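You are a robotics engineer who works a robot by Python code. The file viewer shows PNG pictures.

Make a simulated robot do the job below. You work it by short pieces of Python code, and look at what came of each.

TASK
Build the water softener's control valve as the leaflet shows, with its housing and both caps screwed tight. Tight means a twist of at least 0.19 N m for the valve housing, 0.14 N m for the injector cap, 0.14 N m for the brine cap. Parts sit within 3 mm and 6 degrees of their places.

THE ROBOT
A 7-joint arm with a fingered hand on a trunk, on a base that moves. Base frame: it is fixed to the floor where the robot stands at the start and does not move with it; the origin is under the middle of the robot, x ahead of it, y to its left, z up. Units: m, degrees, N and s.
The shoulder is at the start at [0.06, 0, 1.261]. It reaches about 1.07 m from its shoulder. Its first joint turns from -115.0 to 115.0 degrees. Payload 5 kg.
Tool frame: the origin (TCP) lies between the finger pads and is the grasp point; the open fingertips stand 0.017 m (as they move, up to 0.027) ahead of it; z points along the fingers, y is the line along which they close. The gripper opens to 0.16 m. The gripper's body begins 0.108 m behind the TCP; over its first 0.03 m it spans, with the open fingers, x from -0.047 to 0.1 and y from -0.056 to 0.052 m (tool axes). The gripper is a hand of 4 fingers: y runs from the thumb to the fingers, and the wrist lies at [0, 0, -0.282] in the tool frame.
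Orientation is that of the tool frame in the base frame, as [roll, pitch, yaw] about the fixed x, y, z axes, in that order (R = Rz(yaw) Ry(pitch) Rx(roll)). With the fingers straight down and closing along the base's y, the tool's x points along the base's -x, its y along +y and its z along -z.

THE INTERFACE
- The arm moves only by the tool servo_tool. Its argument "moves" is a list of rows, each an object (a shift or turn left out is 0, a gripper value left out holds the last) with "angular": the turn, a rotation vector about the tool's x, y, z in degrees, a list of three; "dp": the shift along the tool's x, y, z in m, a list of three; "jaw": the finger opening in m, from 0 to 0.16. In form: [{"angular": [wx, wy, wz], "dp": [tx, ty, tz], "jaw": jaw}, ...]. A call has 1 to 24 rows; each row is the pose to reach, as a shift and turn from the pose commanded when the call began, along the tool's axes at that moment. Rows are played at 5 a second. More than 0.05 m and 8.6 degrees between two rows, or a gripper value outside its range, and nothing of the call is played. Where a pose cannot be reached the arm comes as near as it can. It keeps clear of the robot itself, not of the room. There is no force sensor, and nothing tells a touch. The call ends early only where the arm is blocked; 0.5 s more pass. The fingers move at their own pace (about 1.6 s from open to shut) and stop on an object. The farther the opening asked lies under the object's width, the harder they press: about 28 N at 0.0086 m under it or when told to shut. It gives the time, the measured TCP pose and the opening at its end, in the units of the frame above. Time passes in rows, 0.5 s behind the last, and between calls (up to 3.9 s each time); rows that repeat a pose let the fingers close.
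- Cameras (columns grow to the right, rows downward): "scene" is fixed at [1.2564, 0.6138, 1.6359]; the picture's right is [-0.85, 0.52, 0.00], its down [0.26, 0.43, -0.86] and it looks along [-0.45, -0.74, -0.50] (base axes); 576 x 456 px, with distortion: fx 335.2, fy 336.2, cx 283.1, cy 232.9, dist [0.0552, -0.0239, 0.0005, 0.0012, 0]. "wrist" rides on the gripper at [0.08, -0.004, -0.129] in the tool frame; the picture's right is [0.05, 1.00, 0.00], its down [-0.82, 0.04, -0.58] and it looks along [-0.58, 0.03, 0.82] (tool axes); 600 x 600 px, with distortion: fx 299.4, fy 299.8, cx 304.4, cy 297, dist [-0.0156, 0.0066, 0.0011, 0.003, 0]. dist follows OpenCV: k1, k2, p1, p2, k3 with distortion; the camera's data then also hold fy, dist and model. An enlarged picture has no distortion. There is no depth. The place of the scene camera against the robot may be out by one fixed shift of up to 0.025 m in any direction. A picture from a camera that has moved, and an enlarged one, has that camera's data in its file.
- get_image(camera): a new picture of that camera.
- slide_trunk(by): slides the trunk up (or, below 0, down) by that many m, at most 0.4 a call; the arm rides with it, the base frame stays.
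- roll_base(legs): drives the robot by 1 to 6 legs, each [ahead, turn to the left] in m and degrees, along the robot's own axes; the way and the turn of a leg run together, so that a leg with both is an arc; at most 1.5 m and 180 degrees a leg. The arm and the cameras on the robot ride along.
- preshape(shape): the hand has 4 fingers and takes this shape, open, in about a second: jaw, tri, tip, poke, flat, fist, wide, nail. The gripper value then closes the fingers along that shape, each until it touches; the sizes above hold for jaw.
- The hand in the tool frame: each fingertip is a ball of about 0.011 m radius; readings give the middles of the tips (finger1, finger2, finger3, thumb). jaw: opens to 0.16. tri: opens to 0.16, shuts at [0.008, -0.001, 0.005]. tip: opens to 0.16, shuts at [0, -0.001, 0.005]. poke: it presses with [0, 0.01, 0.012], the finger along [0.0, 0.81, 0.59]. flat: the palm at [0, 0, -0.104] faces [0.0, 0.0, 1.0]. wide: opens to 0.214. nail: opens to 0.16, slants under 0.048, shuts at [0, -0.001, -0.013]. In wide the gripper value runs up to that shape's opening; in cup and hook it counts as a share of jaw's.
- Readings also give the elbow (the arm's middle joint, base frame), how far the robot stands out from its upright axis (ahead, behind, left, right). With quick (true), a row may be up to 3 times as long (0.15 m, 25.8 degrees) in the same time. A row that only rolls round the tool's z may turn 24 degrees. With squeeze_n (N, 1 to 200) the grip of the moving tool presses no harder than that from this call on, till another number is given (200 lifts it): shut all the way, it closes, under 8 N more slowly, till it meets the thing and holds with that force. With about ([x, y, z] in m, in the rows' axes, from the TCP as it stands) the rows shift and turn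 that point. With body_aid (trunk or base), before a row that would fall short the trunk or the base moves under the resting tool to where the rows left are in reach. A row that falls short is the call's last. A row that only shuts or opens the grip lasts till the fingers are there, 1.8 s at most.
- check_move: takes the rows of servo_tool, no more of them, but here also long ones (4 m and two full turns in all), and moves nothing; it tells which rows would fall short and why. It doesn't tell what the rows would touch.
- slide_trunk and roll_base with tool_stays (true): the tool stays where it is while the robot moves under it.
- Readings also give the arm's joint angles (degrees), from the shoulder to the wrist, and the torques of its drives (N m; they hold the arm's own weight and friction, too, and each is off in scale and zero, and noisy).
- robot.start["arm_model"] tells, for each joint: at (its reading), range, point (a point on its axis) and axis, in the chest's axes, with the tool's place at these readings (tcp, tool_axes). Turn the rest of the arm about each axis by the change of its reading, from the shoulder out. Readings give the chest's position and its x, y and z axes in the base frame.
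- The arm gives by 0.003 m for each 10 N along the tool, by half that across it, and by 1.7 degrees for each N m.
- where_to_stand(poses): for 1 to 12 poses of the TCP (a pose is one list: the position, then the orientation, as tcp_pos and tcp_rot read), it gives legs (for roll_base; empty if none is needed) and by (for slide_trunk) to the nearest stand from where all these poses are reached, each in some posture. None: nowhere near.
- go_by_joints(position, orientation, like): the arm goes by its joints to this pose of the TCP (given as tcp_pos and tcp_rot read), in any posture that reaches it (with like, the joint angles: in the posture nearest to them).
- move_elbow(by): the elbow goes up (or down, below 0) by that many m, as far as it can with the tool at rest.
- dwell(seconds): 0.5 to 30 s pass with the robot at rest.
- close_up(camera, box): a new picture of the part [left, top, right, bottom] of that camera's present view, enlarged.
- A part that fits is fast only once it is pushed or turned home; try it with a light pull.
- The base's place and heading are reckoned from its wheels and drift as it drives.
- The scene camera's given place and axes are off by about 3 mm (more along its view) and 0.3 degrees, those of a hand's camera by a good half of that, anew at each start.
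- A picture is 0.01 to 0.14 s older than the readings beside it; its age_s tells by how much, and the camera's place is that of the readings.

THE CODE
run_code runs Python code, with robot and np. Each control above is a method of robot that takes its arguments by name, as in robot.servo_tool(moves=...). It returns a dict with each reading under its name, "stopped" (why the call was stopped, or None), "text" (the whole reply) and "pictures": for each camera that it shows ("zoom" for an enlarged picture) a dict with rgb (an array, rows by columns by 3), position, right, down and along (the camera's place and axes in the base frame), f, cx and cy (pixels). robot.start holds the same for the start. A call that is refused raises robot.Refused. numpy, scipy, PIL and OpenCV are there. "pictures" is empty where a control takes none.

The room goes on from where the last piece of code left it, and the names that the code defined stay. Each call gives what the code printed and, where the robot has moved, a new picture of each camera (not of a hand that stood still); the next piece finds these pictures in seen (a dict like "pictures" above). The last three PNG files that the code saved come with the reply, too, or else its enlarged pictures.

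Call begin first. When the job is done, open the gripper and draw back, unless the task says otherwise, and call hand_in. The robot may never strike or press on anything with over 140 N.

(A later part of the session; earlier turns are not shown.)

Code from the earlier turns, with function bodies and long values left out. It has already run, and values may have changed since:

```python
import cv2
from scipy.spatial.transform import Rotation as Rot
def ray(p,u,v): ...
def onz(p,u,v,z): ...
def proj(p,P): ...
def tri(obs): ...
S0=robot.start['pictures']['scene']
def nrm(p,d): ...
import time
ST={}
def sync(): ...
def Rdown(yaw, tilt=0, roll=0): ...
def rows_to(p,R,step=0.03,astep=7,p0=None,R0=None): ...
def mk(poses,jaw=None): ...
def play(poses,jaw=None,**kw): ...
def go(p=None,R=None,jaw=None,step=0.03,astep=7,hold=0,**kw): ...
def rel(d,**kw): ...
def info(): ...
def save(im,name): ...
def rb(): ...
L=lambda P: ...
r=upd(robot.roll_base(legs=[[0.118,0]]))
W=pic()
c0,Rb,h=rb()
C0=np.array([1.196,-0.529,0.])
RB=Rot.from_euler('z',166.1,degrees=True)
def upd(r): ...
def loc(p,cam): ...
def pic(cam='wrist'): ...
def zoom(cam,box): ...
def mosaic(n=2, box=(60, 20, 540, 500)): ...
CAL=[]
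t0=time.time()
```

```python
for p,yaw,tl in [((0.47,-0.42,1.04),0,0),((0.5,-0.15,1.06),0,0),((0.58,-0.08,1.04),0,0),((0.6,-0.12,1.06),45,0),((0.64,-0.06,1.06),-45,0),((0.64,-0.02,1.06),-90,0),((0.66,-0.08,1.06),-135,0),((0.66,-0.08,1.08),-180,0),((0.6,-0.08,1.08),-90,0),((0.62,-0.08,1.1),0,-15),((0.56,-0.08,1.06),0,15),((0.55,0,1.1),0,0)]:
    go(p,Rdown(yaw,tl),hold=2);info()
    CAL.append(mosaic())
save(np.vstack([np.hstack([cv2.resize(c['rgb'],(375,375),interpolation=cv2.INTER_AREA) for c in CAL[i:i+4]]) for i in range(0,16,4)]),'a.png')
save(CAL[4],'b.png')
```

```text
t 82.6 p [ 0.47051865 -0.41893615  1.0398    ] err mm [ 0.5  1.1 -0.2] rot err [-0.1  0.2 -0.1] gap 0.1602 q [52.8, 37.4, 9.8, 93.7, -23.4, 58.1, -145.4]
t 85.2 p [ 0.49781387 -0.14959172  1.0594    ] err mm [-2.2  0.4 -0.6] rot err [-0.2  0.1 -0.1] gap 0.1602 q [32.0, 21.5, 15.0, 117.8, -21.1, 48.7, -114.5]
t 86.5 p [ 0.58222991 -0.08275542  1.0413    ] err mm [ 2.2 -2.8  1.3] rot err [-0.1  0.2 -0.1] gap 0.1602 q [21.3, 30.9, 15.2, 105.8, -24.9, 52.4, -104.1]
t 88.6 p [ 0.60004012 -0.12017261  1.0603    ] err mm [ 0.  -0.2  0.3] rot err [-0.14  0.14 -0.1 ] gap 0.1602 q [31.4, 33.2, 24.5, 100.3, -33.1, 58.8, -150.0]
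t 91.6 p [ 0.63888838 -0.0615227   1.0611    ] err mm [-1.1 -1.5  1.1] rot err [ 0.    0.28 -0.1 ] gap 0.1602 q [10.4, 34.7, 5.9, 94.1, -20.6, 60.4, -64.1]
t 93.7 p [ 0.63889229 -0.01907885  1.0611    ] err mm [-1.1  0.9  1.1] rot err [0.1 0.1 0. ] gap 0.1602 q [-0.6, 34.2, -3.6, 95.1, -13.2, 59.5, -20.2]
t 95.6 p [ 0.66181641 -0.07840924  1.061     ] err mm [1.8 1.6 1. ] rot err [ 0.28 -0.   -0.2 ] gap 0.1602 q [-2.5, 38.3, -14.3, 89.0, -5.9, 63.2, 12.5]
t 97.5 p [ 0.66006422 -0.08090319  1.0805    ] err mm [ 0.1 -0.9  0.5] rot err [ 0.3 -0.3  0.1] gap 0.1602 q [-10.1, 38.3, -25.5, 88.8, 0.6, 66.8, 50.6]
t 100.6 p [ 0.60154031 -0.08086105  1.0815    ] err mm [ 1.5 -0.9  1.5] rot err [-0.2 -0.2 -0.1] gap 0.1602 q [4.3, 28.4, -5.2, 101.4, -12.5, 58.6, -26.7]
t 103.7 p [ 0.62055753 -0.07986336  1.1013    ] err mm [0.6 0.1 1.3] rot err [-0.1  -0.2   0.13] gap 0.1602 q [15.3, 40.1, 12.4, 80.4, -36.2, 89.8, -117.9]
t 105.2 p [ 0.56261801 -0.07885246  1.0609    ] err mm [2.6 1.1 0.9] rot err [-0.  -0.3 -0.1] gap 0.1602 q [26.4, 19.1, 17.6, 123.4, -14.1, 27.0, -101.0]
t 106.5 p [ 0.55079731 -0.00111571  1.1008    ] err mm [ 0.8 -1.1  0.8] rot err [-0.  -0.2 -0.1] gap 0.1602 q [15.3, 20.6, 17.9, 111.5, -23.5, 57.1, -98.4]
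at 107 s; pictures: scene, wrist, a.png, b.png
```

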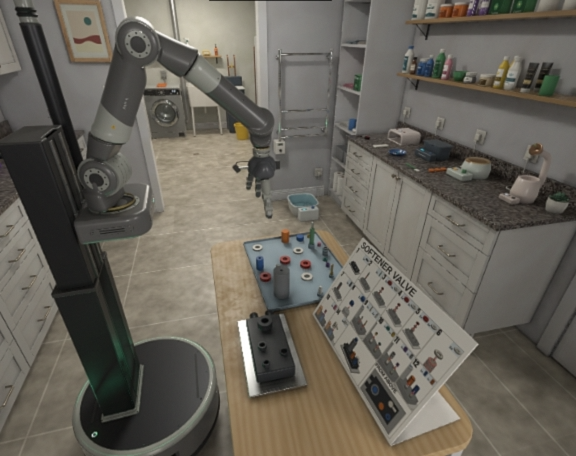

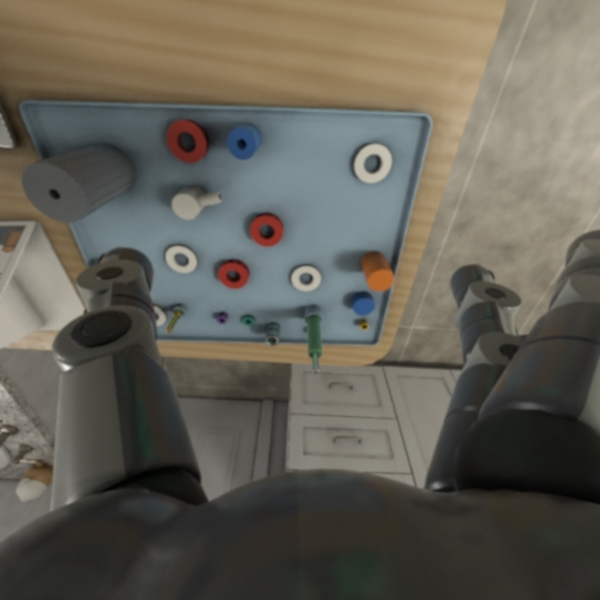

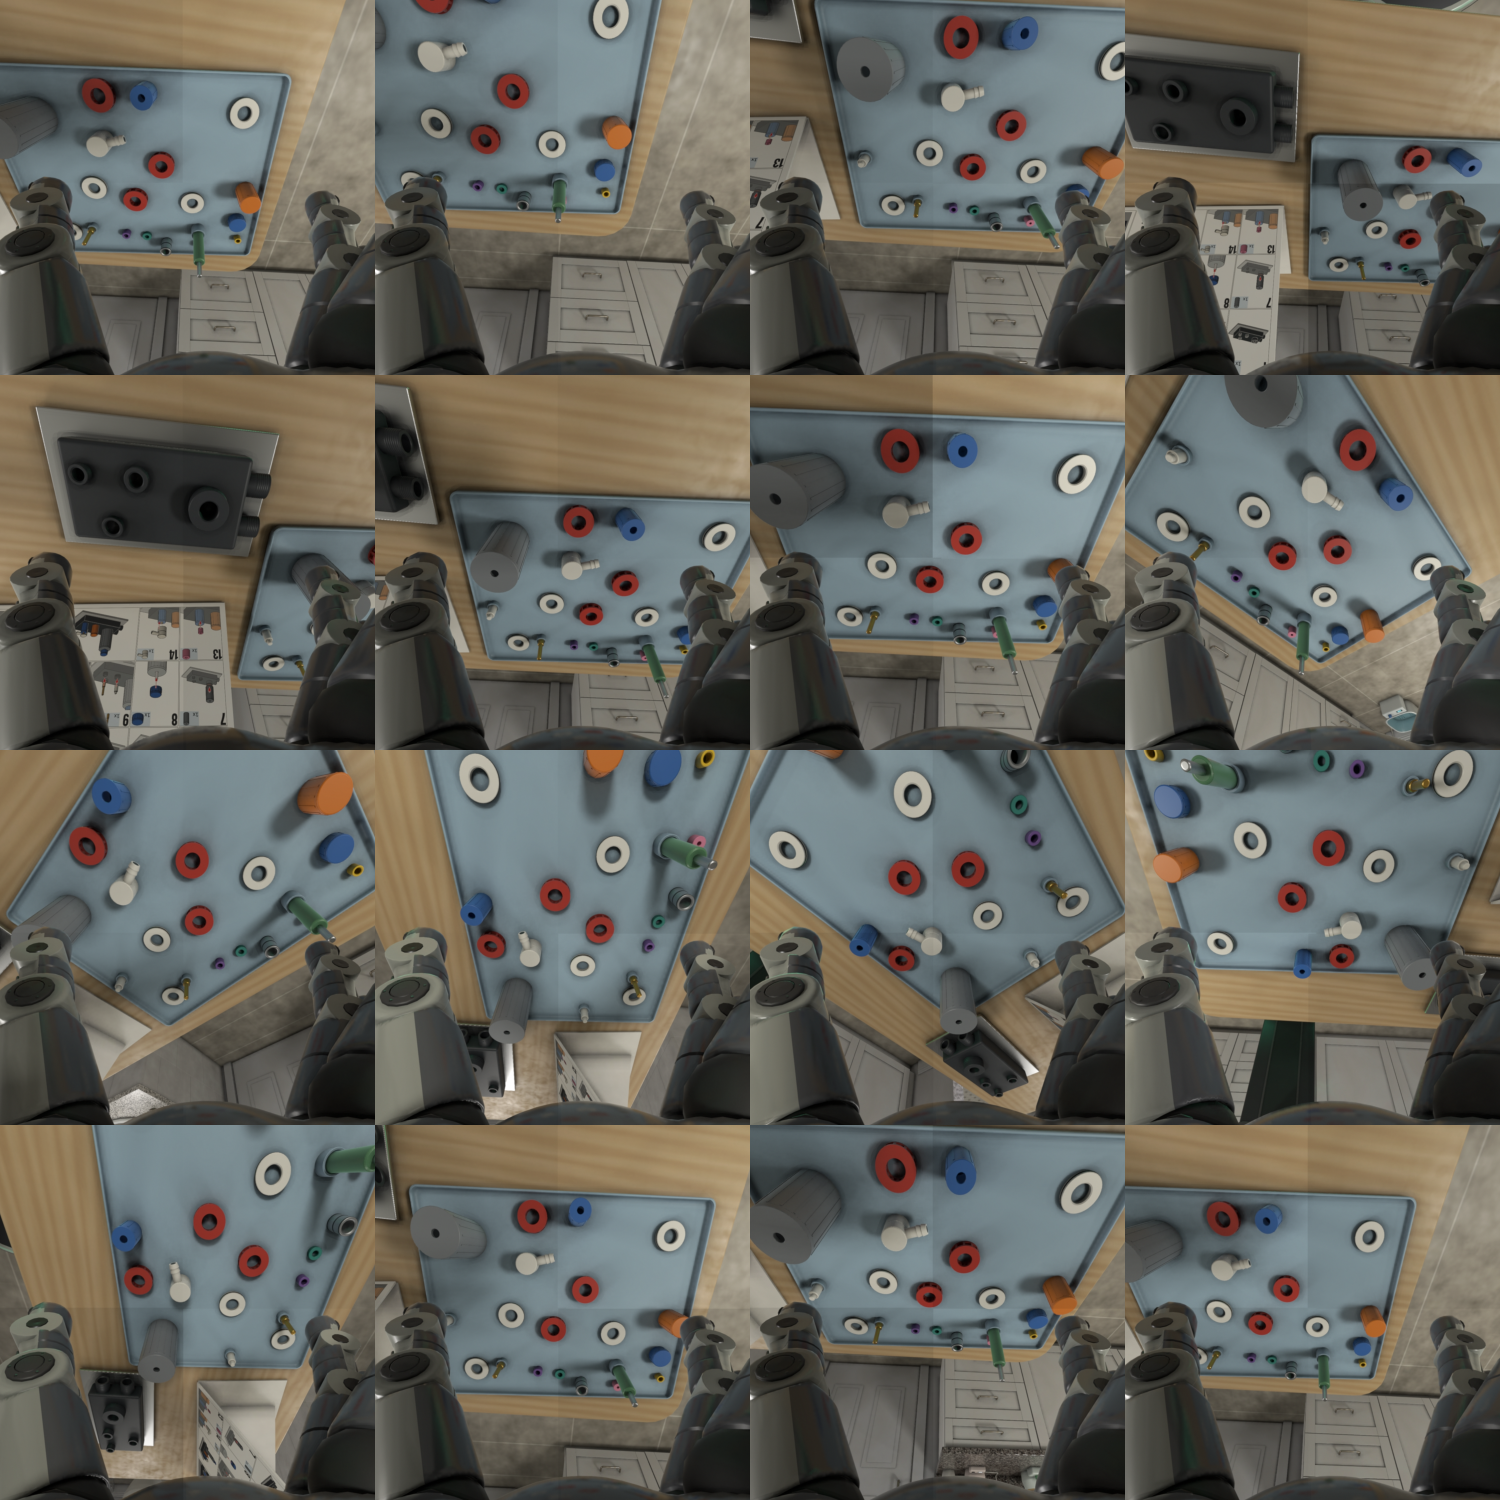

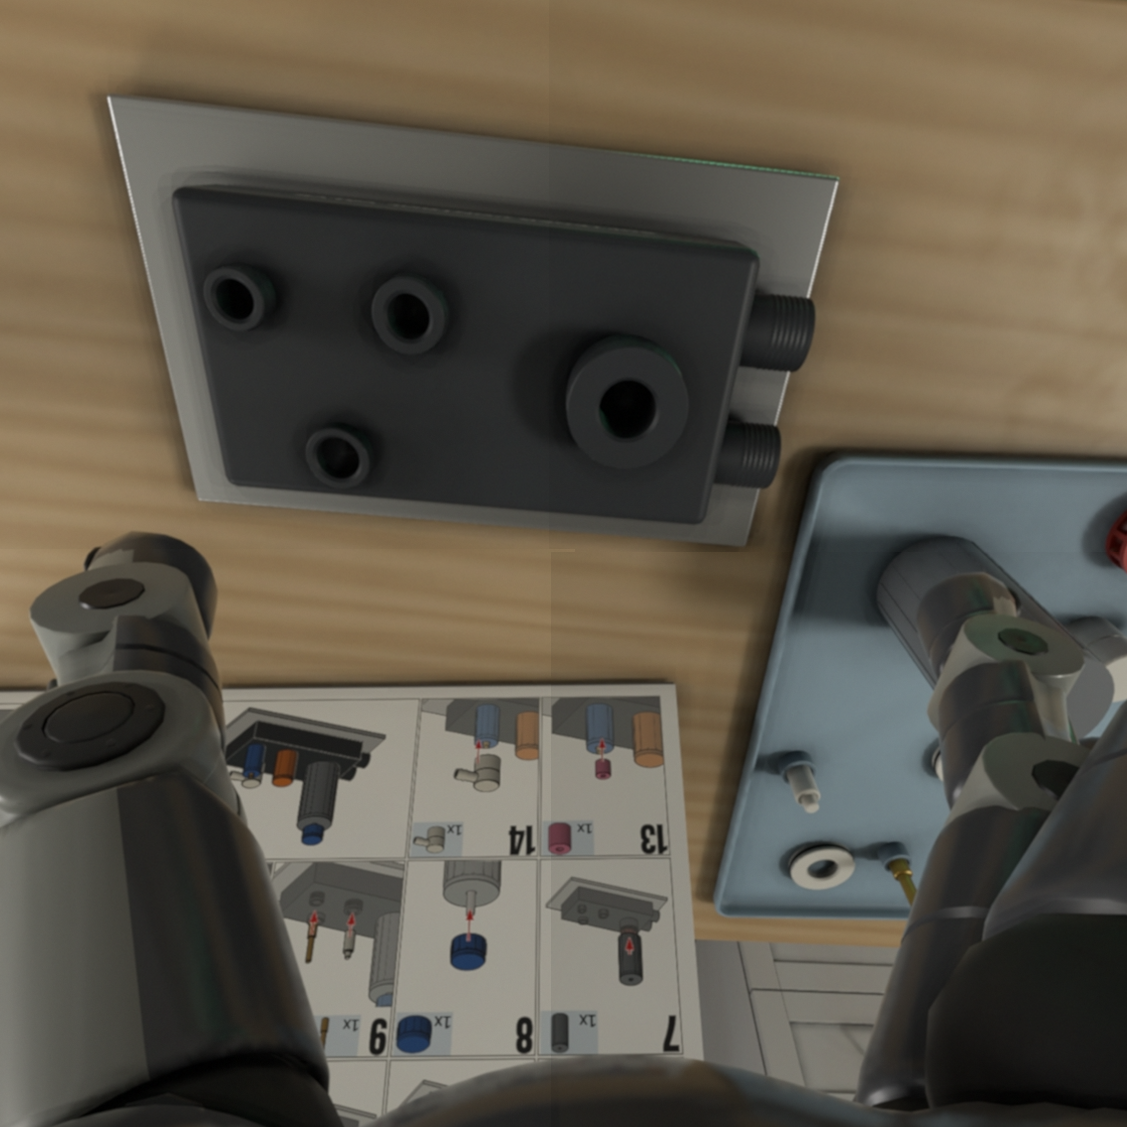

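```python
print(CAL[1]['rgb'].shape,CAL[1]['f'])
O={1:dict(w1=(708,49),w2=(532,433),w3=(184,371),r2=(415,274),r3=(332,420),orange=(733,410),knob=(691,514),elbow=(170,171),purple=(309,560),teal=(380,567),screen=(444,617),yellow=(693,582),rod=(550,663)),
2:dict(w1=(1108,184),w2=(851,515),w3=(540,460),w4=(430,618),r1=(634,112),r2=(785,378),r3=(669,505),bcap=(826,100),house=(346,215),elbow=(609,293),orange=(1088,503),purple=(611,628),teal=(675,634),screen=(741,681),pink=(842,671),rod=(922,741),brass=(498,648),throat=(335,494)),
3:dict(r1=(879,482),bcap=(1042,505),house=(715,615),elbow=(848,604),w3=(756,691),r3=(858,724),w4=(642,797),purple=(792,804),teal=(842,807),screen=(900,849),brass=(717,836),throat=(602,725),boss=(339,353),inj=(145,273),drain=(112,397),brine=(3,259),leafb=(477,618)),
4:dict(boss=(627,408),inj=(408,315),brine=(234,297),drain=(338,456),throat=(810,805),w4=(821,868),leafb=(676,684))}
P0={}
for n in sorted({k for o in O.values() for k in o}):
    ob=[(CAL[i],*o[n]) for i,o in O.items() if n in o]
    if len(ob)>1:
        P,e=tri(ob);P0[n]=P;print(n,P.round(4),np.round(np.array(e)*1000,1))
    else: P0[n]=onz(*ob[0],0.865);print(n,P0[n].round(4),'single')
# camera in tool frame as given
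def camtool(c):
    Rc=np.array([c['right'],c['down'],c['along']]).T
    return c['mR'].inv().apply(c['position']-c['mp']), c['mR'].inv()*Rot.from_matrix(Rc)
for c in CAL[:6]:
    t,R=camtool(c);print(t.round(4),R.as_rotvec(degrees=True).round(2))
```

```text
(1127, 1127, 3) 703.45
bcap [ 0.5195 -0.0638  0.8986] [0.9 0.9]
boss [ 0.4621 -0.4002  0.911 ] [0.2 0.2]
brass [ 0.7679 -0.1864  0.9048] [1.2 1.2]
brine [ 0.4358 -0.5399  0.8945] [0.1 0.1]
drain [ 0.4893 -0.5099  0.8993] [0.4 0.4]
elbow [ 0.5893 -0.1382  0.886 ] [0.6 0.5 1. ]
house [ 0.5605 -0.2303  0.951 ] [1.2 1.2]
inj [ 0.4368 -0.4777  0.9032] [0.2 0.2]
knob [0.7373 0.0984 0.865 ] single
leafb [ 0.63   -0.353   0.8531] [0.3 0.3]
orange [0.668  0.1026 0.9032] [0.2 0.2]
pink [0.8039 0.0299 0.865 ] single
purple [ 0.7784 -0.1209  0.8632] [0.4 1.2 1.5]
r1 [ 0.5252 -0.1316  0.8627] [0.9 0.9]
r2 [ 0.6258 -0.0469  0.8636] [0.7 0.7]
r3 [ 0.6951 -0.0952  0.8649] [0.4 1.2 0.8]
rod [0.7636 0.0237 0.9749] [0.2 0.2]
screen [ 0.8    -0.0397  0.8842] [0.8 0.7 1.5]
teal [ 0.7828 -0.0805  0.8602] [0.5 1.1 1.3]
throat [ 0.6891 -0.271   0.8852] [1.2 1.8 0.7]
w1 [0.5394 0.0769 0.8584] [0.6 0.6]
w2 [0.6988 0.0083 0.8587] [0.5 0.5]
w3 [ 0.6755 -0.1677  0.859 ] [0.4 0.9 1. ]
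w4 [ 0.7808 -0.2332  0.8581] [0.9 0.8 0.2]
yellow [0.7807 0.1059 0.865 ] single
[ 0.0811 -0.0048 -0.1267] [-28.24 -26.67  84.08]
[ 0.0837 -0.0047 -0.1278] [-28.17 -26.77  84.05]
[ 0.0801 -0.0055 -0.1282] [-28.11 -26.73  83.98]
[ 0.083  -0.0057 -0.1288] [-28.16 -26.59  84.12]
[ 0.0816 -0.0044 -0.1273] [-28.28 -26.69  84.02]
[ 0.0807 -0.0044 -0.1277] [-28.25 -26.61  84.03]
at 107 s; pictures: none, as the robot has not moved
```

```python
from scipy.ndimage import map_coordinates,gaussian_filter,gaussian_filter1d
from scipy.optimize import least_squares
def setpose(c,pos,R):
    c=dict(c);M=R.as_matrix();c['position']=np.array(pos,float);c['right'],c['down'],c['along']=M[:,0],M[:,1],M[:,2];return c
def camR(c): return Rot.from_matrix(np.array([c['right'],c['down'],c['along']]).T)
def pj(c,P):
    P=np.asarray(P,float)-c['position'];z=P@c['along']
    return np.stack([c['f']*(P@c['right'])/z+c['cx'],c['f']*(P@c['down'])/z+c['cy']],-1)
def rays(c,uv):
    uv=np.asarray(uv,float)
    return np.outer((uv[:,0]-c['cx'])/c['f'],c['right'])+np.outer((uv[:,1]-c['cy'])/c['f'],c['down'])+c['along']
def basis(n):
    n=np.array(n,float);n/=np.linalg.norm(n);a=np.array([1.,0,0])-n*n[0];a/=np.linalg.norm(a);return a,np.cross(n,a),n
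def sm(c):
    if '_s' not in c: c['_s']=gaussian_filter(c['rgb'].astype(np.float32),(0.8,0.8,0))
    return c['_s']
def edges(c,C,r,w,n=(0,0,1),ang=None,chan=None,sign=0,thr=2.0):
    a,b,n=basis(n);th=np.radians(np.arange(0,360,4) if ang is None else ang)
    U=np.outer(np.cos(th),a)+np.outer(np.sin(th),b)
    s=c['f']/np.linalg.norm(C-c['position']);N=max(15,int(2*w*s*2));rr=np.linspace(r-w,r+w,N)
    uv=pj(c,C+U[:,None,:]*rr[None,:,None]);im=sm(c);H,W=im.shape[:2]
    ok=(uv[...,0].min(1)>2)&(uv[...,0].max(1)<W-3)&(uv[...,1].min(1)>2)&(uv[...,1].max(1)<H-3)
    v=np.stack([map_coordinates(im[...,k],[uv[...,1],uv[...,0]],order=1) for k in range(3)],-1)
    g=gaussian_filter1d(v,1.5,axis=1,order=1)/(2*w*s/(N-1))
    if chan is None: g=np.linalg.norm(g,axis=-1)
    else:
        g=g@np.array(chan,float);g=np.abs(g) if sign==0 else g*sign
    out=[]
    for i in np.where(ok)[0]:
        k=np.argmax(g[i,1:-1])+1
        if g[i,k]<thr or k<=1 or k>=N-2: continue
        y0,y1,y2=g[i,k-1:k+2];d=0.5*(y0-y2)/(y0-2*y1+y2-1e-9)
        out.append(uv[i,k]+np.clip(d,-1,1)*(uv[i,k+1]-uv[i,k-1])/2)
    return np.array(out).reshape(-1,2)
def cres(c,uv,C,r,n=(0,0,1)):
    n=np.array(n,float);d=rays(c,uv);t=((C-c['position'])@n)/(d@n)
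    X=c['position']+d*t[:,None]-C;rho=np.linalg.norm(X,axis=1)
    # to pixels
    Pn=C+X/rho[:,None]*r;T=np.cross(n,X/rho[:,None])
    q=pj(c,Pn);tq=pj(c,Pn+T*1e-4)-q;tq/=np.linalg.norm(tq,axis=1)[:,None]
    e=uv-q;return np.sign(rho-r)*np.abs(e[:,0]*tq[:,1]-e[:,1]*tq[:,0])
def fitxy(c,uv,C,r,freer=False):
    f=lambda x: cres(c,uv,C+np.array([x[0],x[1],0])*1e-3,r+(x[2]*1e-3 if freer else 0))
    s=least_squares(f,np.zeros(3),loss='cauchy',f_scale=0.7)
    return C+np.array([s.x[0],s.x[1],0])*1e-3,r+(s.x[2]*1e-3 if freer else 0),s.fun
def track(c,C,r,ws=(0.005,0.002,0.001),freer=False,**kw):
    C=np.array(C,float)
    for w in ws:
        uv=edges(c,C,r,w,**kw)
        if len(uv)<12: return None
        C,r,res=fitxy(c,uv,C,r,freer)
    return C,r,uv,res
for n in ['w2','w3','r2','r3']:
    for i in (1,2):
        o=track(CAL[i],P0[n],0.019,freer=True,chan=(1,1,1) if n[0]=='w' else (1,0,0),sign=-1)
        print(n,i,o[0].round(4),round(o[1],5),len(o[2]),np.median(np.abs(o[3])).round(2))
o=track(CAL[2],P0['house'],0.024,freer=True);print(o[0],o[1])
o=track(CAL[4],P0['boss'],0.019,freer=True);print(o[0],o[1])
o=track(CAL[4],P0['boss'],0.009,ws=(0.003,0.001),freer=True);print(o[0],o[1])
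for n in ['inj','brine','drain']:
    o=track(CAL[4],P0[n],0.006,ws=(0.002,0.001),freer=True,chan=(1,1,1),sign=1);print(n,o[0],o[1])
```

```text
w2 1 [0.6994 0.0083 0.8587] 0.0215 90 0.09
w2 2 [0.7002 0.0084 0.8587] 0.02141 90 0.19
w3 1 [ 0.6763 -0.1689  0.859 ] 0.02161 90 0.33
w3 2 [ 0.6774 -0.168   0.859 ] 0.02143 90 0.09
r2 1 [ 0.6263 -0.0474  0.8636] 0.02172 90 0.14
r2 2 [ 0.6278 -0.0461  0.8636] 0.02168 90 0.22
r3 1 [ 0.6963 -0.0963  0.8649] 0.02179 90 0.26
r3 2 [ 0.6974 -0.0953  0.8649] 0.02176 90 0.2
[ 0.56139819 -0.23138743  0.95099395] 0.02760980195346192
[ 0.46298479 -0.40018581  0.91097863] 0.02176534562200837
[ 0.46286654 -0.40024566  0.91097863] 0.010173505908874617
inj [ 0.43744604 -0.47775756  0.90320576] 0.007156302017346636
brine [ 0.4364999  -0.5398974   0.89445831] 0.006365887520442877
drain [ 0.48994324 -0.51016315  0.89930501] 0.007876905395956622
at 107 s; pictures: none, as the robot has not moved
```

```python
CI={}
for n in ['w1','w2','w3','w4']: CI[n]=dict(C=P0[n].copy(),r=0.0214,kw=dict(chan=(1,1,1),sign=-1))
for n in ['r1','r2','r3']: CI[n]=dict(C=P0[n].copy(),r=0.0217,kw=dict(chan=(1,0,0),sign=-1))
CI['househole']=dict(C=P0['house'].copy(),r=0.0045,kw=dict(chan=(1,1,1),sign=1),ws=(0.004,0.0015,0.0008))
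CI['bcaphole']=dict(C=P0['bcap'].copy(),r=0.0045,kw=dict(chan=(1,1,1),sign=1),ws=(0.004,0.0015,0.0008))
CI['boss']=dict(C=P0['boss'].copy(),r=0.0102,kw=dict(chan=(1,1,1),sign=1),ws=(0.003,0.0015,0.0008))
CI['inj']=dict(C=P0['inj'].copy(),r=0.0072,kw=dict(chan=(1,1,1),sign=1),ws=(0.003,0.0015,0.0008))
for n in ['househole','bcaphole']:
    o=track(CAL[2],CI[n]['C'],CI[n]['r'],ws=(0.003,0.001),freer=True,**CI[n]['kw']);CI[n]['r']=o[1];print(n,o[1])
OBS=[]
for i,c in enumerate(CAL):
    s=''
    for n,d in CI.items():
        if n in('boss','inj') and i not in (3,4): continue
        o=track(c,d['C'],d['r'],ws=d.get('ws',(0.005,0.002,0.001)),**d['kw'])
        if o is None: continue
        m=np.median(np.abs(o[3]))
        if len(o[2])>60 and m<0.8 and np.linalg.norm(o[0]-d['C'])<0.007: OBS.append((i,n,o[2][::2]));s+=f' {n}:{m:.2f}'
    print(i,s)
names=list(CI)
tc0=np.mean([camtool(c)[0] for c in CAL],0);Rc0=Rot.concatenate([camtool(c)[1] for c in CAL]).mean()
print(tc0,Rc0.as_rotvec(degrees=True))
def unpack(x):
    tc=tc0+x[:3]*1e-3;Rc=Rot.from_rotvec(x[3:6],degrees=True)*Rc0
    cams=[]
    for i,c in enumerate(CAL):
        d=x[6+6*i:12+6*i];p=c['cp']+d[:3]*1e-3;R=Rot.from_rotvec(d[3:],degrees=True)*c['cR']
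        cams.append(setpose(c,p+R.apply(tc),R*Rc))
    k=6+6*len(CAL)
    cs={n:(CI[n]['C']+x[k+4*j:k+4*j+3]*1e-3,CI[n]['r']+x[k+4*j+3]*1e-3) for j,n in enumerate(names)}
    return tc,Rc,cams,cs
for c in CAL: sm(c)
def fun(x):
    tc,Rc,cams,cs=unpack(x)
    R=[]
    for i,n,uv in OBS:
        e=cres(cams[i],uv,*cs[n]);R.append(np.sign(e)*np.sqrt(np.log1p((e/0.4)**2))*0.7)
    d=x[6:6+6*len(CAL)].reshape(-1,6)
    R.append((d/np.array([1,1,1,0.2,0.2,0.2])).ravel());R.append(x[:6]/np.array([3,3,3,.4,.4,.4]))
    return np.concatenate(R)
t0=time.time()
sol=least_squares(fun,np.zeros(6+6*len(CAL)+4*len(names)),max_nfev=25,method='lm' if False else 'trf')
print(time.time()-t0,sol.cost,len(sol.fun))
tc,Rc,cams,cs=unpack(sol.x)
print('handeye',tc.round(4),sol.x[:6].round(2))
np.set_printoptions(suppress=True,linewidth=170)
for i,c in enumerate(CAL): print(i,sol.x[6+6*i:12+6*i].round(2),((c['mp']-c['cp'])*1000).round(1),(c['mR']*c['cR'].inv()).as_rotvec(degrees=True).round(2))
for n in names: print(n,cs[n][0].round(4),round(cs[n][1],5))
```

```text
househole 0.0046729359997795495
bcaphole 0.004675053709416
0  w1:0.19 w2:0.14 w3:0.22 r1:0.18 r2:0.24 r3:0.31 bcaphole:0.21
1  w1:0.19 w2:0.19 w3:0.42 r2:0.16 r3:0.23
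2  w2:0.20 w3:0.11 w4:0.20 r1:0.32 r2:0.23 r3:0.24 househole:0.14 bcaphole:0.19
3  w3:0.24 w4:0.24 r1:0.18 r3:0.44 househole:0.32 bcaphole:0.24 boss:0.13 inj:0.15
4  w4:0.28 boss:0.13 inj:0.11
5  w1:0.22 w2:0.37 w3:0.36 w4:0.34 r1:0.25 r2:0.53 r3:0.53 househole:0.27 bcaphole:0.24
6  w1:0.31 w2:0.43 w3:0.32 w4:0.37 r1:0.11 r2:0.37 r3:0.48 househole:0.30 bcaphole:0.31
7  w1:0.37 w2:0.30 w3:0.11 w4:0.29 r1:0.18 r2:0.21 r3:0.31 househole:0.23 bcaphole:0.09
8  w2:0.10 w3:0.29 w4:0.35 r1:0.19 r2:0.13 r3:0.16 bcaphole:0.23
9  w1:0.12 w2:0.18 w3:0.36 w4:0.17 r1:0.22 r2:0.20 r3:0.18
10  w2:0.17 w3:0.26 r3:0.15
11  w1:0.38 w2:0.27 w3:0.13 w4:0.47 r1:0.30 r2:0.21 r3:0.34 bcaphole:0.16
12  w2:0.12 w3:0.26 w4:0.24 r2:0.23 r3:0.18
13  w1:0.16 w2:0.18 w3:0.14 w4:0.27 r1:0.12 r2:0.13 r3:0.18 househole:0.09 bcaphole:0.24
14  w1:0.34 w2:0.36 w3:0.37 w4:0.33 r1:0.22 r2:0.34 r3:0.36 househole:0.15 bcaphole:0.19
15  w1:0.11 w2:0.17 w3:0.28 r1:0.16 r2:0.24 r3:0.26 bcaphole:0.21
[ 0.08117955 -0.00462236 -0.12821183] [-28.15898162 -26.68797351  84.06646178]
70.69737482070923 488.73046156198103 5149
handeye [ 0.0823 -0.0043 -0.1289] [ 1.17  0.33 -0.65  0.08  0.38  0.15]
0 [-1.07  0.91 -0.11 -0.06 -0.16 -0.03] [-1.3 -0.4  0.8] [-0.2 -0.2 -0.1]
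1 [-1.47  0.65  1.07  0.    0.07 -0.06] [-1.3  0.2  3.2] [-0.2 -0.1 -0.1]
2 [ 0.53 -0.85 -1.61  0.03 -0.21  0.01] [ 0.2 -0.1 -1.2] [-0.1 -0.2 -0.1]
3 [-0.04  0.38  0.8  -0.    0.19  0.01] [ 1.3  1.5 -0.7] [-0.1  0.1  0. ]
4 [ 0.01  0.6  -0.43  0.05  0.22  0.05] [ 0.5  1.1 -0.2] [-0.1  0.2 -0.1]
5 [-1.47  0.6  -1.65 -0.11  0.24 -0.  ] [-2.2  0.4 -0.6] [-0.2  0.1 -0.1]
6 [ 2.13 -2.18 -0.14 -0.01  0.37 -0.04] [ 2.2 -2.8  1.3] [-0.1  0.2 -0.1]
7 [0.74 0.09 0.43 0.04 0.33 0.01] [ 0.  -0.2  0.3] [-0.14  0.14 -0.1 ]
8 [-0.83 -0.55  0.33 -0.08  0.19 -0.09] [-1.1 -1.5  1.1] [ 0.    0.28 -0.1 ]
9 [-1.35 -0.69 -0.24 -0.04  0.15  0.01] [-1.1  0.9  1.1] [0.1 0.1 0. ]
10 [ 0.58  0.59 -0.38  0.1   0.   -0.21] [1.8 1.6 1. ] [ 0.28 -0.   -0.2 ]
11 [ 0.37 -0.51 -0.65  0.03  0.17  0.03] [ 0.1 -0.9  0.5] [ 0.3 -0.3  0.1]
12 [ 0.83 -0.43  1.09 -0.26 -0.11  0.03] [ 1.5 -0.9  1.5] [-0.2 -0.2 -0.1]
13 [ 0.43  0.31  0.44  0.03 -0.19  0.36] [0.6 0.1 1.3] [-0.1  -0.2   0.13]
14 [ 0.07  0.96  0.06  0.11 -0.1  -0.07] [2.6 1.1 0.9] [-0.  -0.3 -0.1]
15 [ 0.54  0.12  1.    0.13 -0.23 -0.02] [ 0.8 -1.1  0.8] [-0.  -0.2 -0.1]
w1 [0.5366 0.0786 0.8578] 0.02137
w2 [0.6968 0.0096 0.8567] 0.02147
w3 [ 0.6734 -0.1675  0.8569] 0.02151
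w4 [ 0.7775 -0.2335  0.8566] 0.0215
r1 [ 0.5225 -0.1315  0.8646] 0.02153
r2 [ 0.6234 -0.0456  0.8642] 0.0216
r3 [ 0.6933 -0.0947  0.8639] 0.02168
househole [ 0.5573 -0.2301  0.9529] 0.00462
bcaphole [ 0.5165 -0.0643  0.9007] 0.00457
boss [ 0.4596 -0.4012  0.9113] 0.01017
inj [ 0.4341 -0.4789  0.9034] 0.00717
at 107 s; pictures: none, as the robot has not moved
```

```python
TC,RC=tc.copy(),Rc
CS={n:(cs[n][0].copy(),cs[n][1]) for n in cs}
for i in range(len(CAL)):
    cams[i]['_s']=CAL[i]['_s']
CAMS=cams
def cam_at(c,p,R): return setpose(c,p+R.apply(TC),R*RC)
def wz(box): 
    c=zoom('wrist',box);return cam_at(c,ST['cp'],ST['cR'])
def localize(c,marks,prior_rot=0.15,verbose=False):
    # marks: list of (C,r,kw,ws). returns camera and the tool's offset from the pose given
    p0=c['position']-(camR(c)*RC.inv()).apply(TC);R0=camR(c)*RC.inv();sm(c)
    x=np.zeros(6);cur=c
    for it,k in enumerate((0,1,2)):
        obs=[]
        for C,r,kw,ws in marks:
            if it==0:
                o=track(cur,C,r,ws=ws,**kw)
                if o is not None and np.median(np.abs(o[3]))<2: obs.append((o[2],C,r))
            else:
                uv=edges(cur,C,r,ws[-1],**kw)
                if len(uv)>12: obs.append((uv,C,r))
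        def mkc(x): return cam_at(c,p0+x[:3]*1e-3,Rot.from_rotvec(x[3:],degrees=True)*R0)
        def f(x):
            cc=mkc(x);e=np.concatenate([cres(cc,*o) for o in obs])
            s=0.5 if it else 3
            return np.concatenate([np.sign(e)*np.sqrt(np.log1p((e/s)**2))*0.5,x[:3]/3,x[3:]/prior_rot])
        x=least_squares(f,x,max_nfev=30).x;cur=mkc(x)
    if verbose: print([(len(o[0]),round(float(np.median(np.abs(cres(cur,*o)))),2)) for o in obs])
    return cur,x
def mark(n): return (CS[n][0],CS[n][1],CI[n]['kw'],CI[n].get('ws',(0.004,0.002,0.001)))
go((0.62,-0.09,1.02),Rdown(0))
mk_=[mark(n) for n in ['w2','w3','r2','r3','r1']]
def meas(tag):
    c,x=localize(wz([130,60,470,400]),mk_)
    print(tag,'cmd',(ST['cp']*1000).round(1),'vis',x.round(2),'read',((ST['p']-ST['cp'])*1000).round(1),(ST['R']*ST['cR'].inv()).as_rotvec(degrees=True).round(2))
meas('arrive')
for k in range(3):
    upd(robot.dwell(seconds=1));meas('dwell')
for d in [(0.0005,0,0)]*3+[(-0.0005,0,0)]*3+[(0,0.0005,0)]*3+[(0,-0.0005,0)]*3+[(0,0,-0.002)]*3:
    rel(d);meas(str(d))
```

```text
arrive cmd [ 620.  -90. 1020.] vis [-0.66  1.74  0.52  0.22  0.07 -0.02] read [-1.3  2.3  3.4] [ 0.1 -0.1 -0.1]
dwell cmd [ 620.  -90. 1020.] vis [-0.93  2.73  1.37  0.09 -0.04 -0.02] read [-1.   2.4  3.1] [-0.  -0.2 -0.1]
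dwell cmd [ 620.  -90. 1020.] vis [-0.91  2.72  1.29  0.09 -0.04 -0.02] read [-1.1  2.5  3.1] [-0.  -0.2 -0.1]
dwell cmd [ 620.  -90. 1020.] vis [-0.91  2.71  1.28  0.09 -0.04 -0.02] read [-1.1  2.5  3.1] [-0.  -0.2 -0.1]
(0.0005, 0, 0) cmd [ 620.5  -90.  1020. ] vis [-0.64  2.5   1.34  0.1  -0.05 -0.03] read [-1.1  2.4  3.5] [-0.  -0.2 -0.1]
(0.0005, 0, 0) cmd [ 621.  -90. 1020.] vis [-0.14  2.26  1.21  0.11 -0.05 -0.03] read [0.1 1.5 1.8] [-0.  -0.2 -0.1]
(0.0005, 0, 0) cmd [ 621.5  -90.  1020. ] vis [ 0.08  1.12  0.94  0.09 -0.06 -0.01] read [ 0.6 -0.2  0.5] [ 0.1 -0.2 -0.1]
(-0.0005, 0, 0) cmd [ 621.  -90. 1020.] vis [ 0.27  1.13  0.74  0.09 -0.05 -0.03] read [-0.9  0.   1.9] [-0.  -0.2 -0.1]
(-0.0005, 0, 0) cmd [ 620.5  -90.  1020. ] vis [ 0.52  1.28  0.82  0.1  -0.04 -0.02] read [-0.4 -0.1  1.9] [-0.  -0.2 -0.1]
(-0.0005, 0, 0) cmd [ 620.  -90. 1020.] vis [ 0.28  0.92  0.7   0.09 -0.04 -0.01] read [-0.1 -1.   1.6] [-0.  -0.2 -0.1]
(0, 0.0005, 0) cmd [ 620.   -89.5 1020. ] vis [ 0.26  1.14 -0.4   0.08 -0.03 -0.03] read [-0.8 -0.6  1.5] [-0.  -0.2 -0.1]
(0, 0.0005, 0) cmd [ 620.  -89. 1020.] vis [-0.03  0.08  0.17  0.09 -0.04 -0.02] read [-1.  -1.2  1.6] [-0.  -0.2 -0.1]
(0, 0.0005, 0) cmd [ 620.   -88.5 1020. ] vis [ 0.09  0.03  0.47  0.09 -0.04 -0.03] read [-0.6  0.   3.2] [-0.  -0.2 -0.1]
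(0, -0.0005, 0) cmd [ 620.  -89. 1020.] vis [ 0.31  0.28  0.74  0.1  -0.05 -0.02] read [-1.1 -0.2  1.7] [ 0.1 -0.2 -0.1]
(0, -0.0005, 0) cmd [ 620.   -89.5 1020. ] vis [ 0.39  0.78 -0.25  0.1  -0.03 -0.03] read [-1.   0.2  1.7] [-0.  -0.2 -0.1]
(0, -0.0005, 0) cmd [ 620.  -90. 1020.] vis [ 0.29  0.93  0.22  0.08 -0.05 -0.  ] read [0.4 0.2 2.1] [-0.  -0.2 -0.1]
(0, 0, -0.002) cmd [ 620.  -90. 1018.] vis [ 0.17  0.33  0.09  0.1  -0.03 -0.04] read [ 1.  -0.1  0.7] [ 0.1 -0.2 -0.1]
(0, 0, -0.002) cmd [ 620.  -90. 1016.] vis [ 0.47  0.42  1.08  0.08 -0.03 -0.03] read [ 0.5 -0.4  1.9] [-0.  -0.2 -0.1]
(0, 0, -0.002) cmd [ 620.  -90. 1014.] vis [ 0.55  0.45 -0.49  0.09 -0.05 -0.02] read [ 0.2 -0.  -0.5] [-0.  -0.2 -0.1]
at 118 s; pictures: scene, wrist, 193_zoom.png, 195_zoom.png, 197_zoom.png
```

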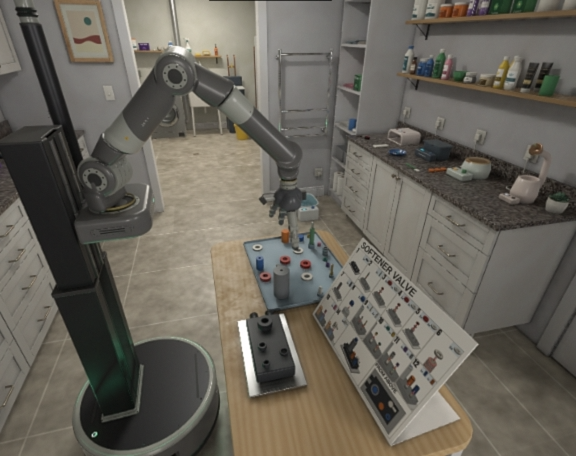

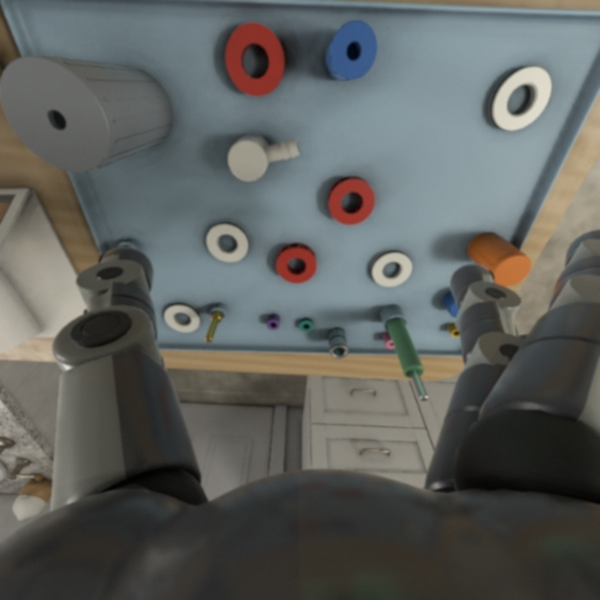

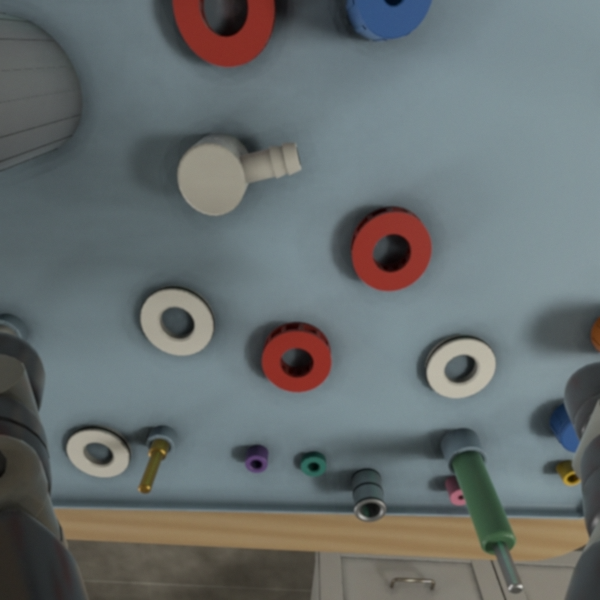

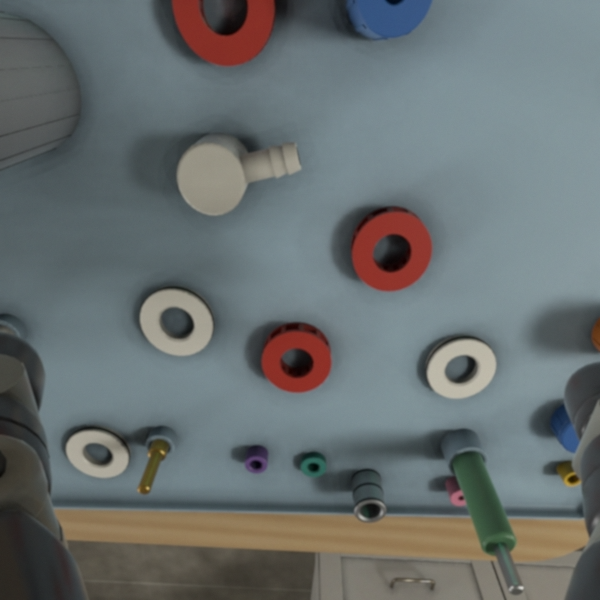

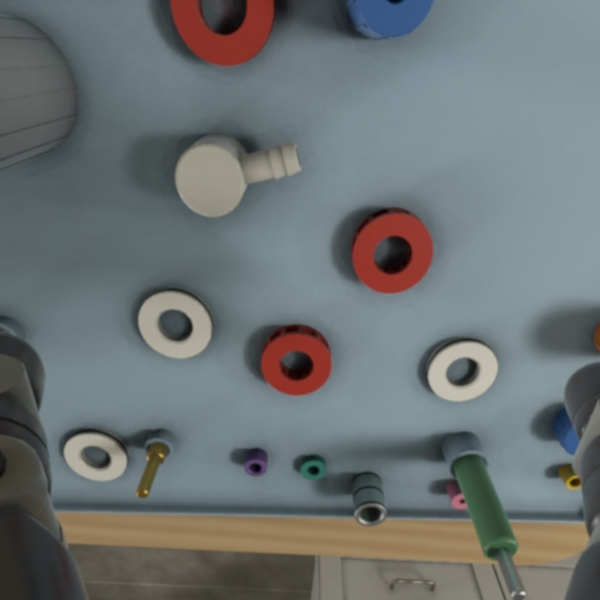

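```python
go((0.5,-0.05,1.15),Rdown(0))
za=zoom('scene',[240,220,336,296]);zb=zoom('scene',[225,300,321,376])
save(cv2.resize(za['rgb'],None,fx=2,fy=2,interpolation=cv2.INTER_CUBIC),'a.png');save(cv2.resize(zb['rgb'],None,fx=2,fy=2,interpolation=cv2.INTER_CUBIC),'b.png')
```

```text
at 120 s; pictures: scene, wrist, a.png, b.png
```

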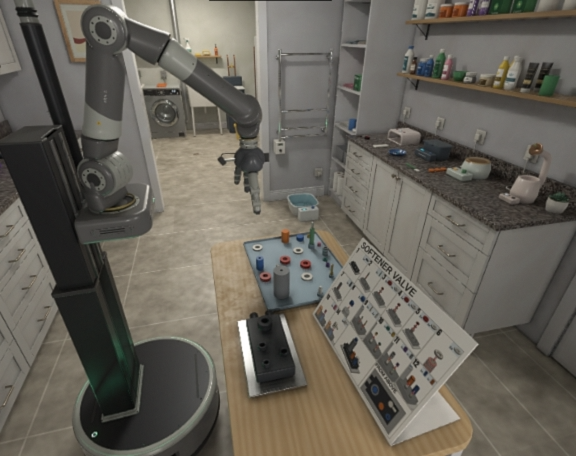

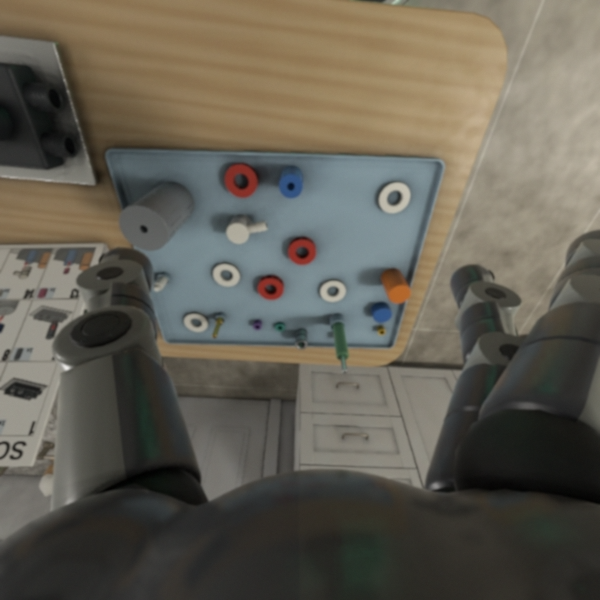

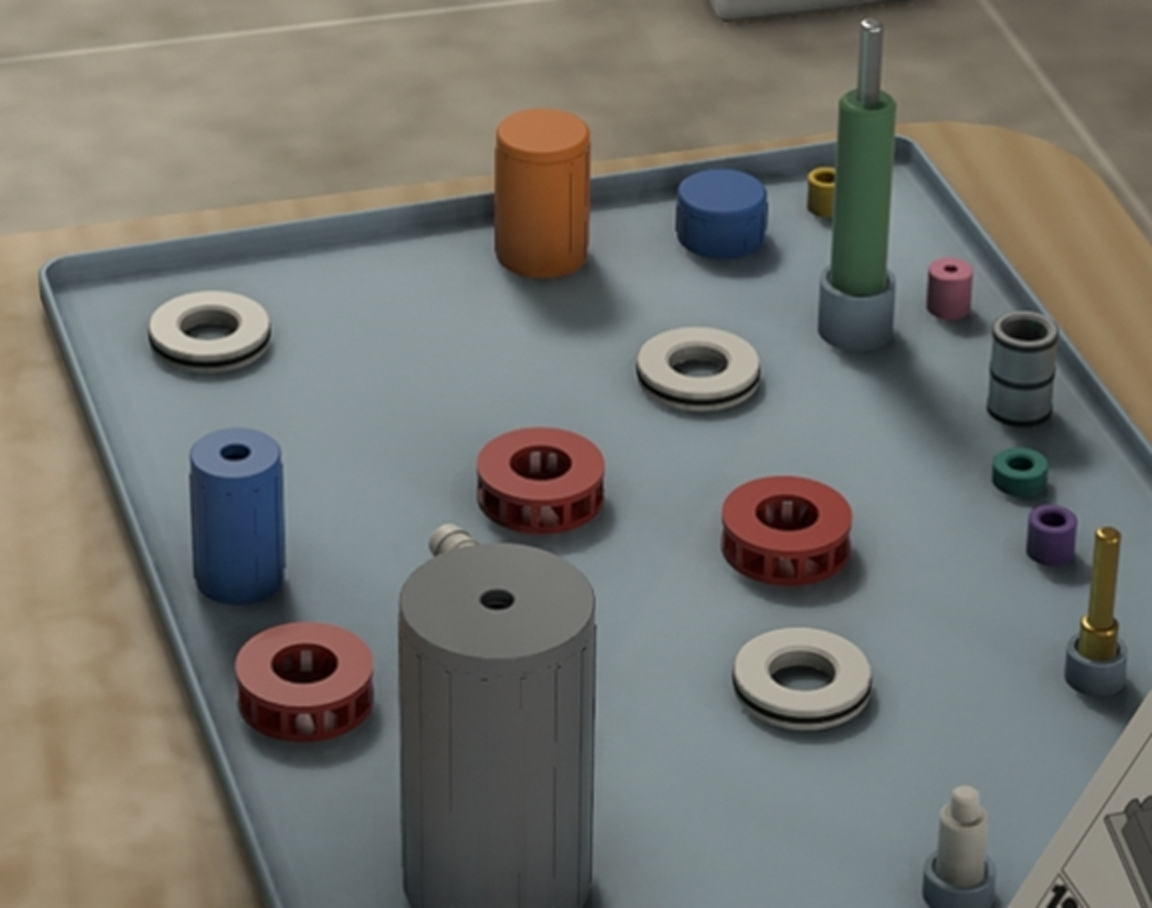

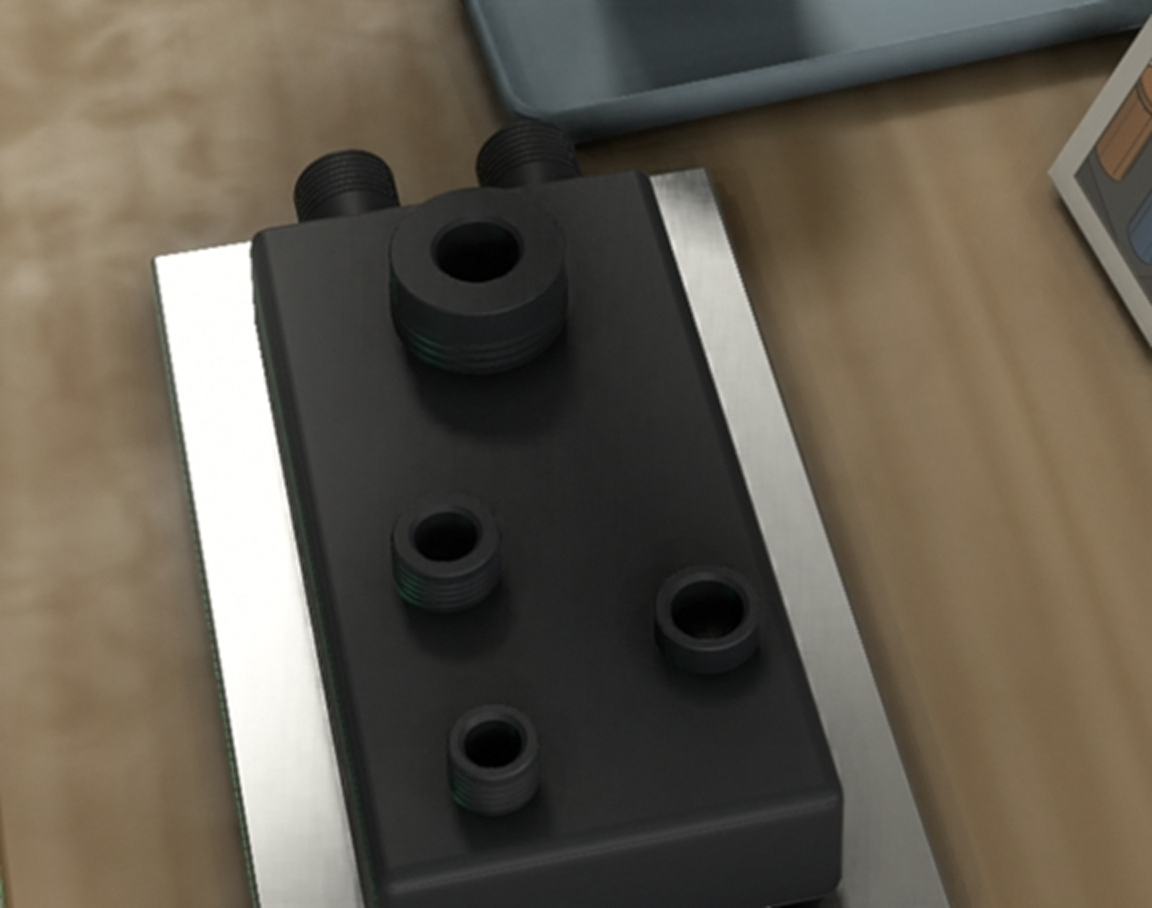

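```python
h2=lambda u,v:((u+0.5)/2-0.5,(v+0.5)/2-0.5)
pts=[(za,'w1',210,323),(za,'w2',698,360),(za,'w3',802,670),(za,'r1',305,664),(za,'r2',541,463),(za,'r3',787,513),(za,'househole',497,599),(za,'bcaphole',235,452),(zb,'boss',477,249),(zb,'inj',446,536)]
SP0=RB.inv().apply(S0['position']-C0);SR0=RB.inv()*camR(S0)
def scam(c,x): return setpose(c,SP0+x[:3]*1e-3,Rot.from_rotvec(x[3:6],degrees=True)*SR0)
def f(x):
    return np.concatenate([pj(scam(c,x),CS[n][0])-h2(u,v) for c,n,u,v in pts]+[x[3:5]/0.5])
s=least_squares(f,np.zeros(6));print(s.x.round(2),s.fun.round(1));SX=s.x
sm(za);sm(zb)
ob=[]
for c,n,u,v in pts:
    kw=dict(CI[n]['kw'])
    uv=edges(scam(c,SX),CS[n][0],CS[n][1],0.0015,ang=np.arange(0,180,4) if n[0] in 'wr' else None,**kw);ob.append((c,n,uv))
def f(x):
    return np.concatenate([cres(scam(c,x),uv,*CS[n])*0.3 for c,n,uv in ob]+[x[3:5]/0.5])
s=least_squares(f,SX,loss='soft_l1',f_scale=0.3);print(s.x.round(2),[round(float(np.median(np.abs(cres(scam(c,s.x),uv,*CS[n])))),2) for c,n,uv in ob]);SX=s.x
def sz(P,w=96):
    c=proj(scam(S0,SX),P)[0];hh=w*76/96
    l=np.clip(c[0]-w/2,0,576-w);t=np.clip(c[1]-hh/2,0,456-hh)
    return scam(zoom('scene',[l,t,l+w,t+hh]),SX)
ZA,ZB=scam(za,SX),scam(zb,SX);print(ZA['position'])
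CM=CAMS
# top centres: scene + wrist views
SO=dict(orange=(ZA,543,132),knob=(ZA,722,192),yellow=(ZA,826,178),rod=(ZA,872,24),pink=(ZA,950,268),screen=(ZA,1025,328),teal=(ZA,1020,463),purple=(ZA,1052,518),brass=(ZA,1108,533),throat=(ZA,966,795),drain=(ZB,707,608),brine=(ZB,493,742),inj=(ZB,446,536),boss=(ZB,477,249))
PT={}
for n,(c,u,v) in SO.items():
    ob=[(CM[i],*o[n]) for i,o in O.items() if n in o]+[(c,*h2(u,v))]
    P,e=tri(ob);PT[n]=P;print(n,P.round(4),np.round(np.array(e)*1000,1))
ob=[(CM[i],*o['elbow']) for i,o in O.items() if 'elbow' in o];PT['elbow']=tri(ob)[0];print(PT['elbow'])
def wid(c,P,u0,u1): return (u1-u0)/2*((P-c['position'])@c['along'])/c['f']*1000
def hgt(c,P,u,v):
    # z of the point on the vertical through P seen at row v
    o,d=ray(c,*h2(u,v));t=((P-o)[:2]@d[:2])/(d[:2]@d[:2]);return (o+d*t)[2]
for n,u0,u1 in [('orange',495,591),('knob',676,768),('rod',860,883),('rod',838,895),('pink',927,973),('screen',991,1057),('teal',992,1048),('purple',1028,1077),('brass',1093,1119),('brass',1080,1118),('throat',938,987),('throat',951,981)]:
    print(n,round(wid(ZA,PT[n],u0,u1),1))
for n,u,v in [('rod',867,101),('rod',858,280),('rod',856,330),('orange',541,252),('knob',721,236),('pink',949,309),('screen',1020,408),('teal',1020,485),('purple',1051,552),('brass',1100,626),('brass',1097,650),('brass',1095,679),('throat',964,814),('throat',959,873)]:
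    print(n,'z',round(hgt(ZA,PT[n],u,v),4))
save(np.zeros((8,8,3),np.uint8),'a.png')
```

```text
[99.53  9.7  -5.37  0.02 -0.01  1.91] [ 0.2  0.3  0.3  0.9 -0.3  0.1 -0.1 -0.6 -0.  -0.3 -0.3 -0.4 -0.4 -0.7  0.4 -0.1  0.3  0.8 -0.  -0.   0.  -0. ]
[100.86  10.07  -3.11  -0.06   0.11   1.91] [0.32, 0.1, 0.22, 0.16, 0.66, 0.65, 0.6, 0.14, 0.14, 0.44]
[ 0.31675935 -1.11377906  1.63279314]
orange [0.666  0.1039 0.9017] [0.4 1.4 1.1]
knob [0.7337 0.0983 0.8682] [0.9 0.9]
yellow [0.7784 0.1069 0.8625] [0.1 0.1]
rod [0.7614 0.0244 0.9734] [0.3 0.7 0.4]
pink [0.7981 0.029  0.8661] [0. 0.]
screen [ 0.798  -0.0391  0.8816] [0.1 0.2 0.8 1.1]
teal [ 0.7814 -0.0799  0.8563] [0.8 0.5 0.3 0.8]
purple [ 0.776  -0.1204  0.861 ] [0.7 0.3 1.1 1.6]
brass [ 0.7647 -0.1867  0.9039] [0.2 0.7 0.9]
throat [ 0.686  -0.2714  0.8843] [0.3 1.4 0.7 1.5]
drain [ 0.4865 -0.5112  0.8992] [0.4 0.2 0.6]
brine [ 0.4314 -0.5365  0.9029] [1.  1.1 0.4]
inj [ 0.4338 -0.4787  0.9035] [0.2 0.2 0.4]
boss [ 0.4592 -0.401   0.9117] [0.3 0.4 0.4]
[ 0.58667573 -0.13761417  0.88405924]
orange 34.9
knob 34.1
rod 7.9
rod 19.6
pink 16.6
screen 22.7
teal 18.9
purple 16.1
brass 8.0
brass 11.7
throat 14.2
throat 8.7
rod z 0.9434
rod z 0.87
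rod z 0.8489
orange z 0.8507
knob z 0.8496
pink z 0.8487
screen z 0.8497
teal z 0.8478
purple z 0.8492
brass z 0.8691
brass z 0.8597
brass z 0.8483
throat z 0.8789
throat z 0.8568
at 120 s; pictures: a.png
```

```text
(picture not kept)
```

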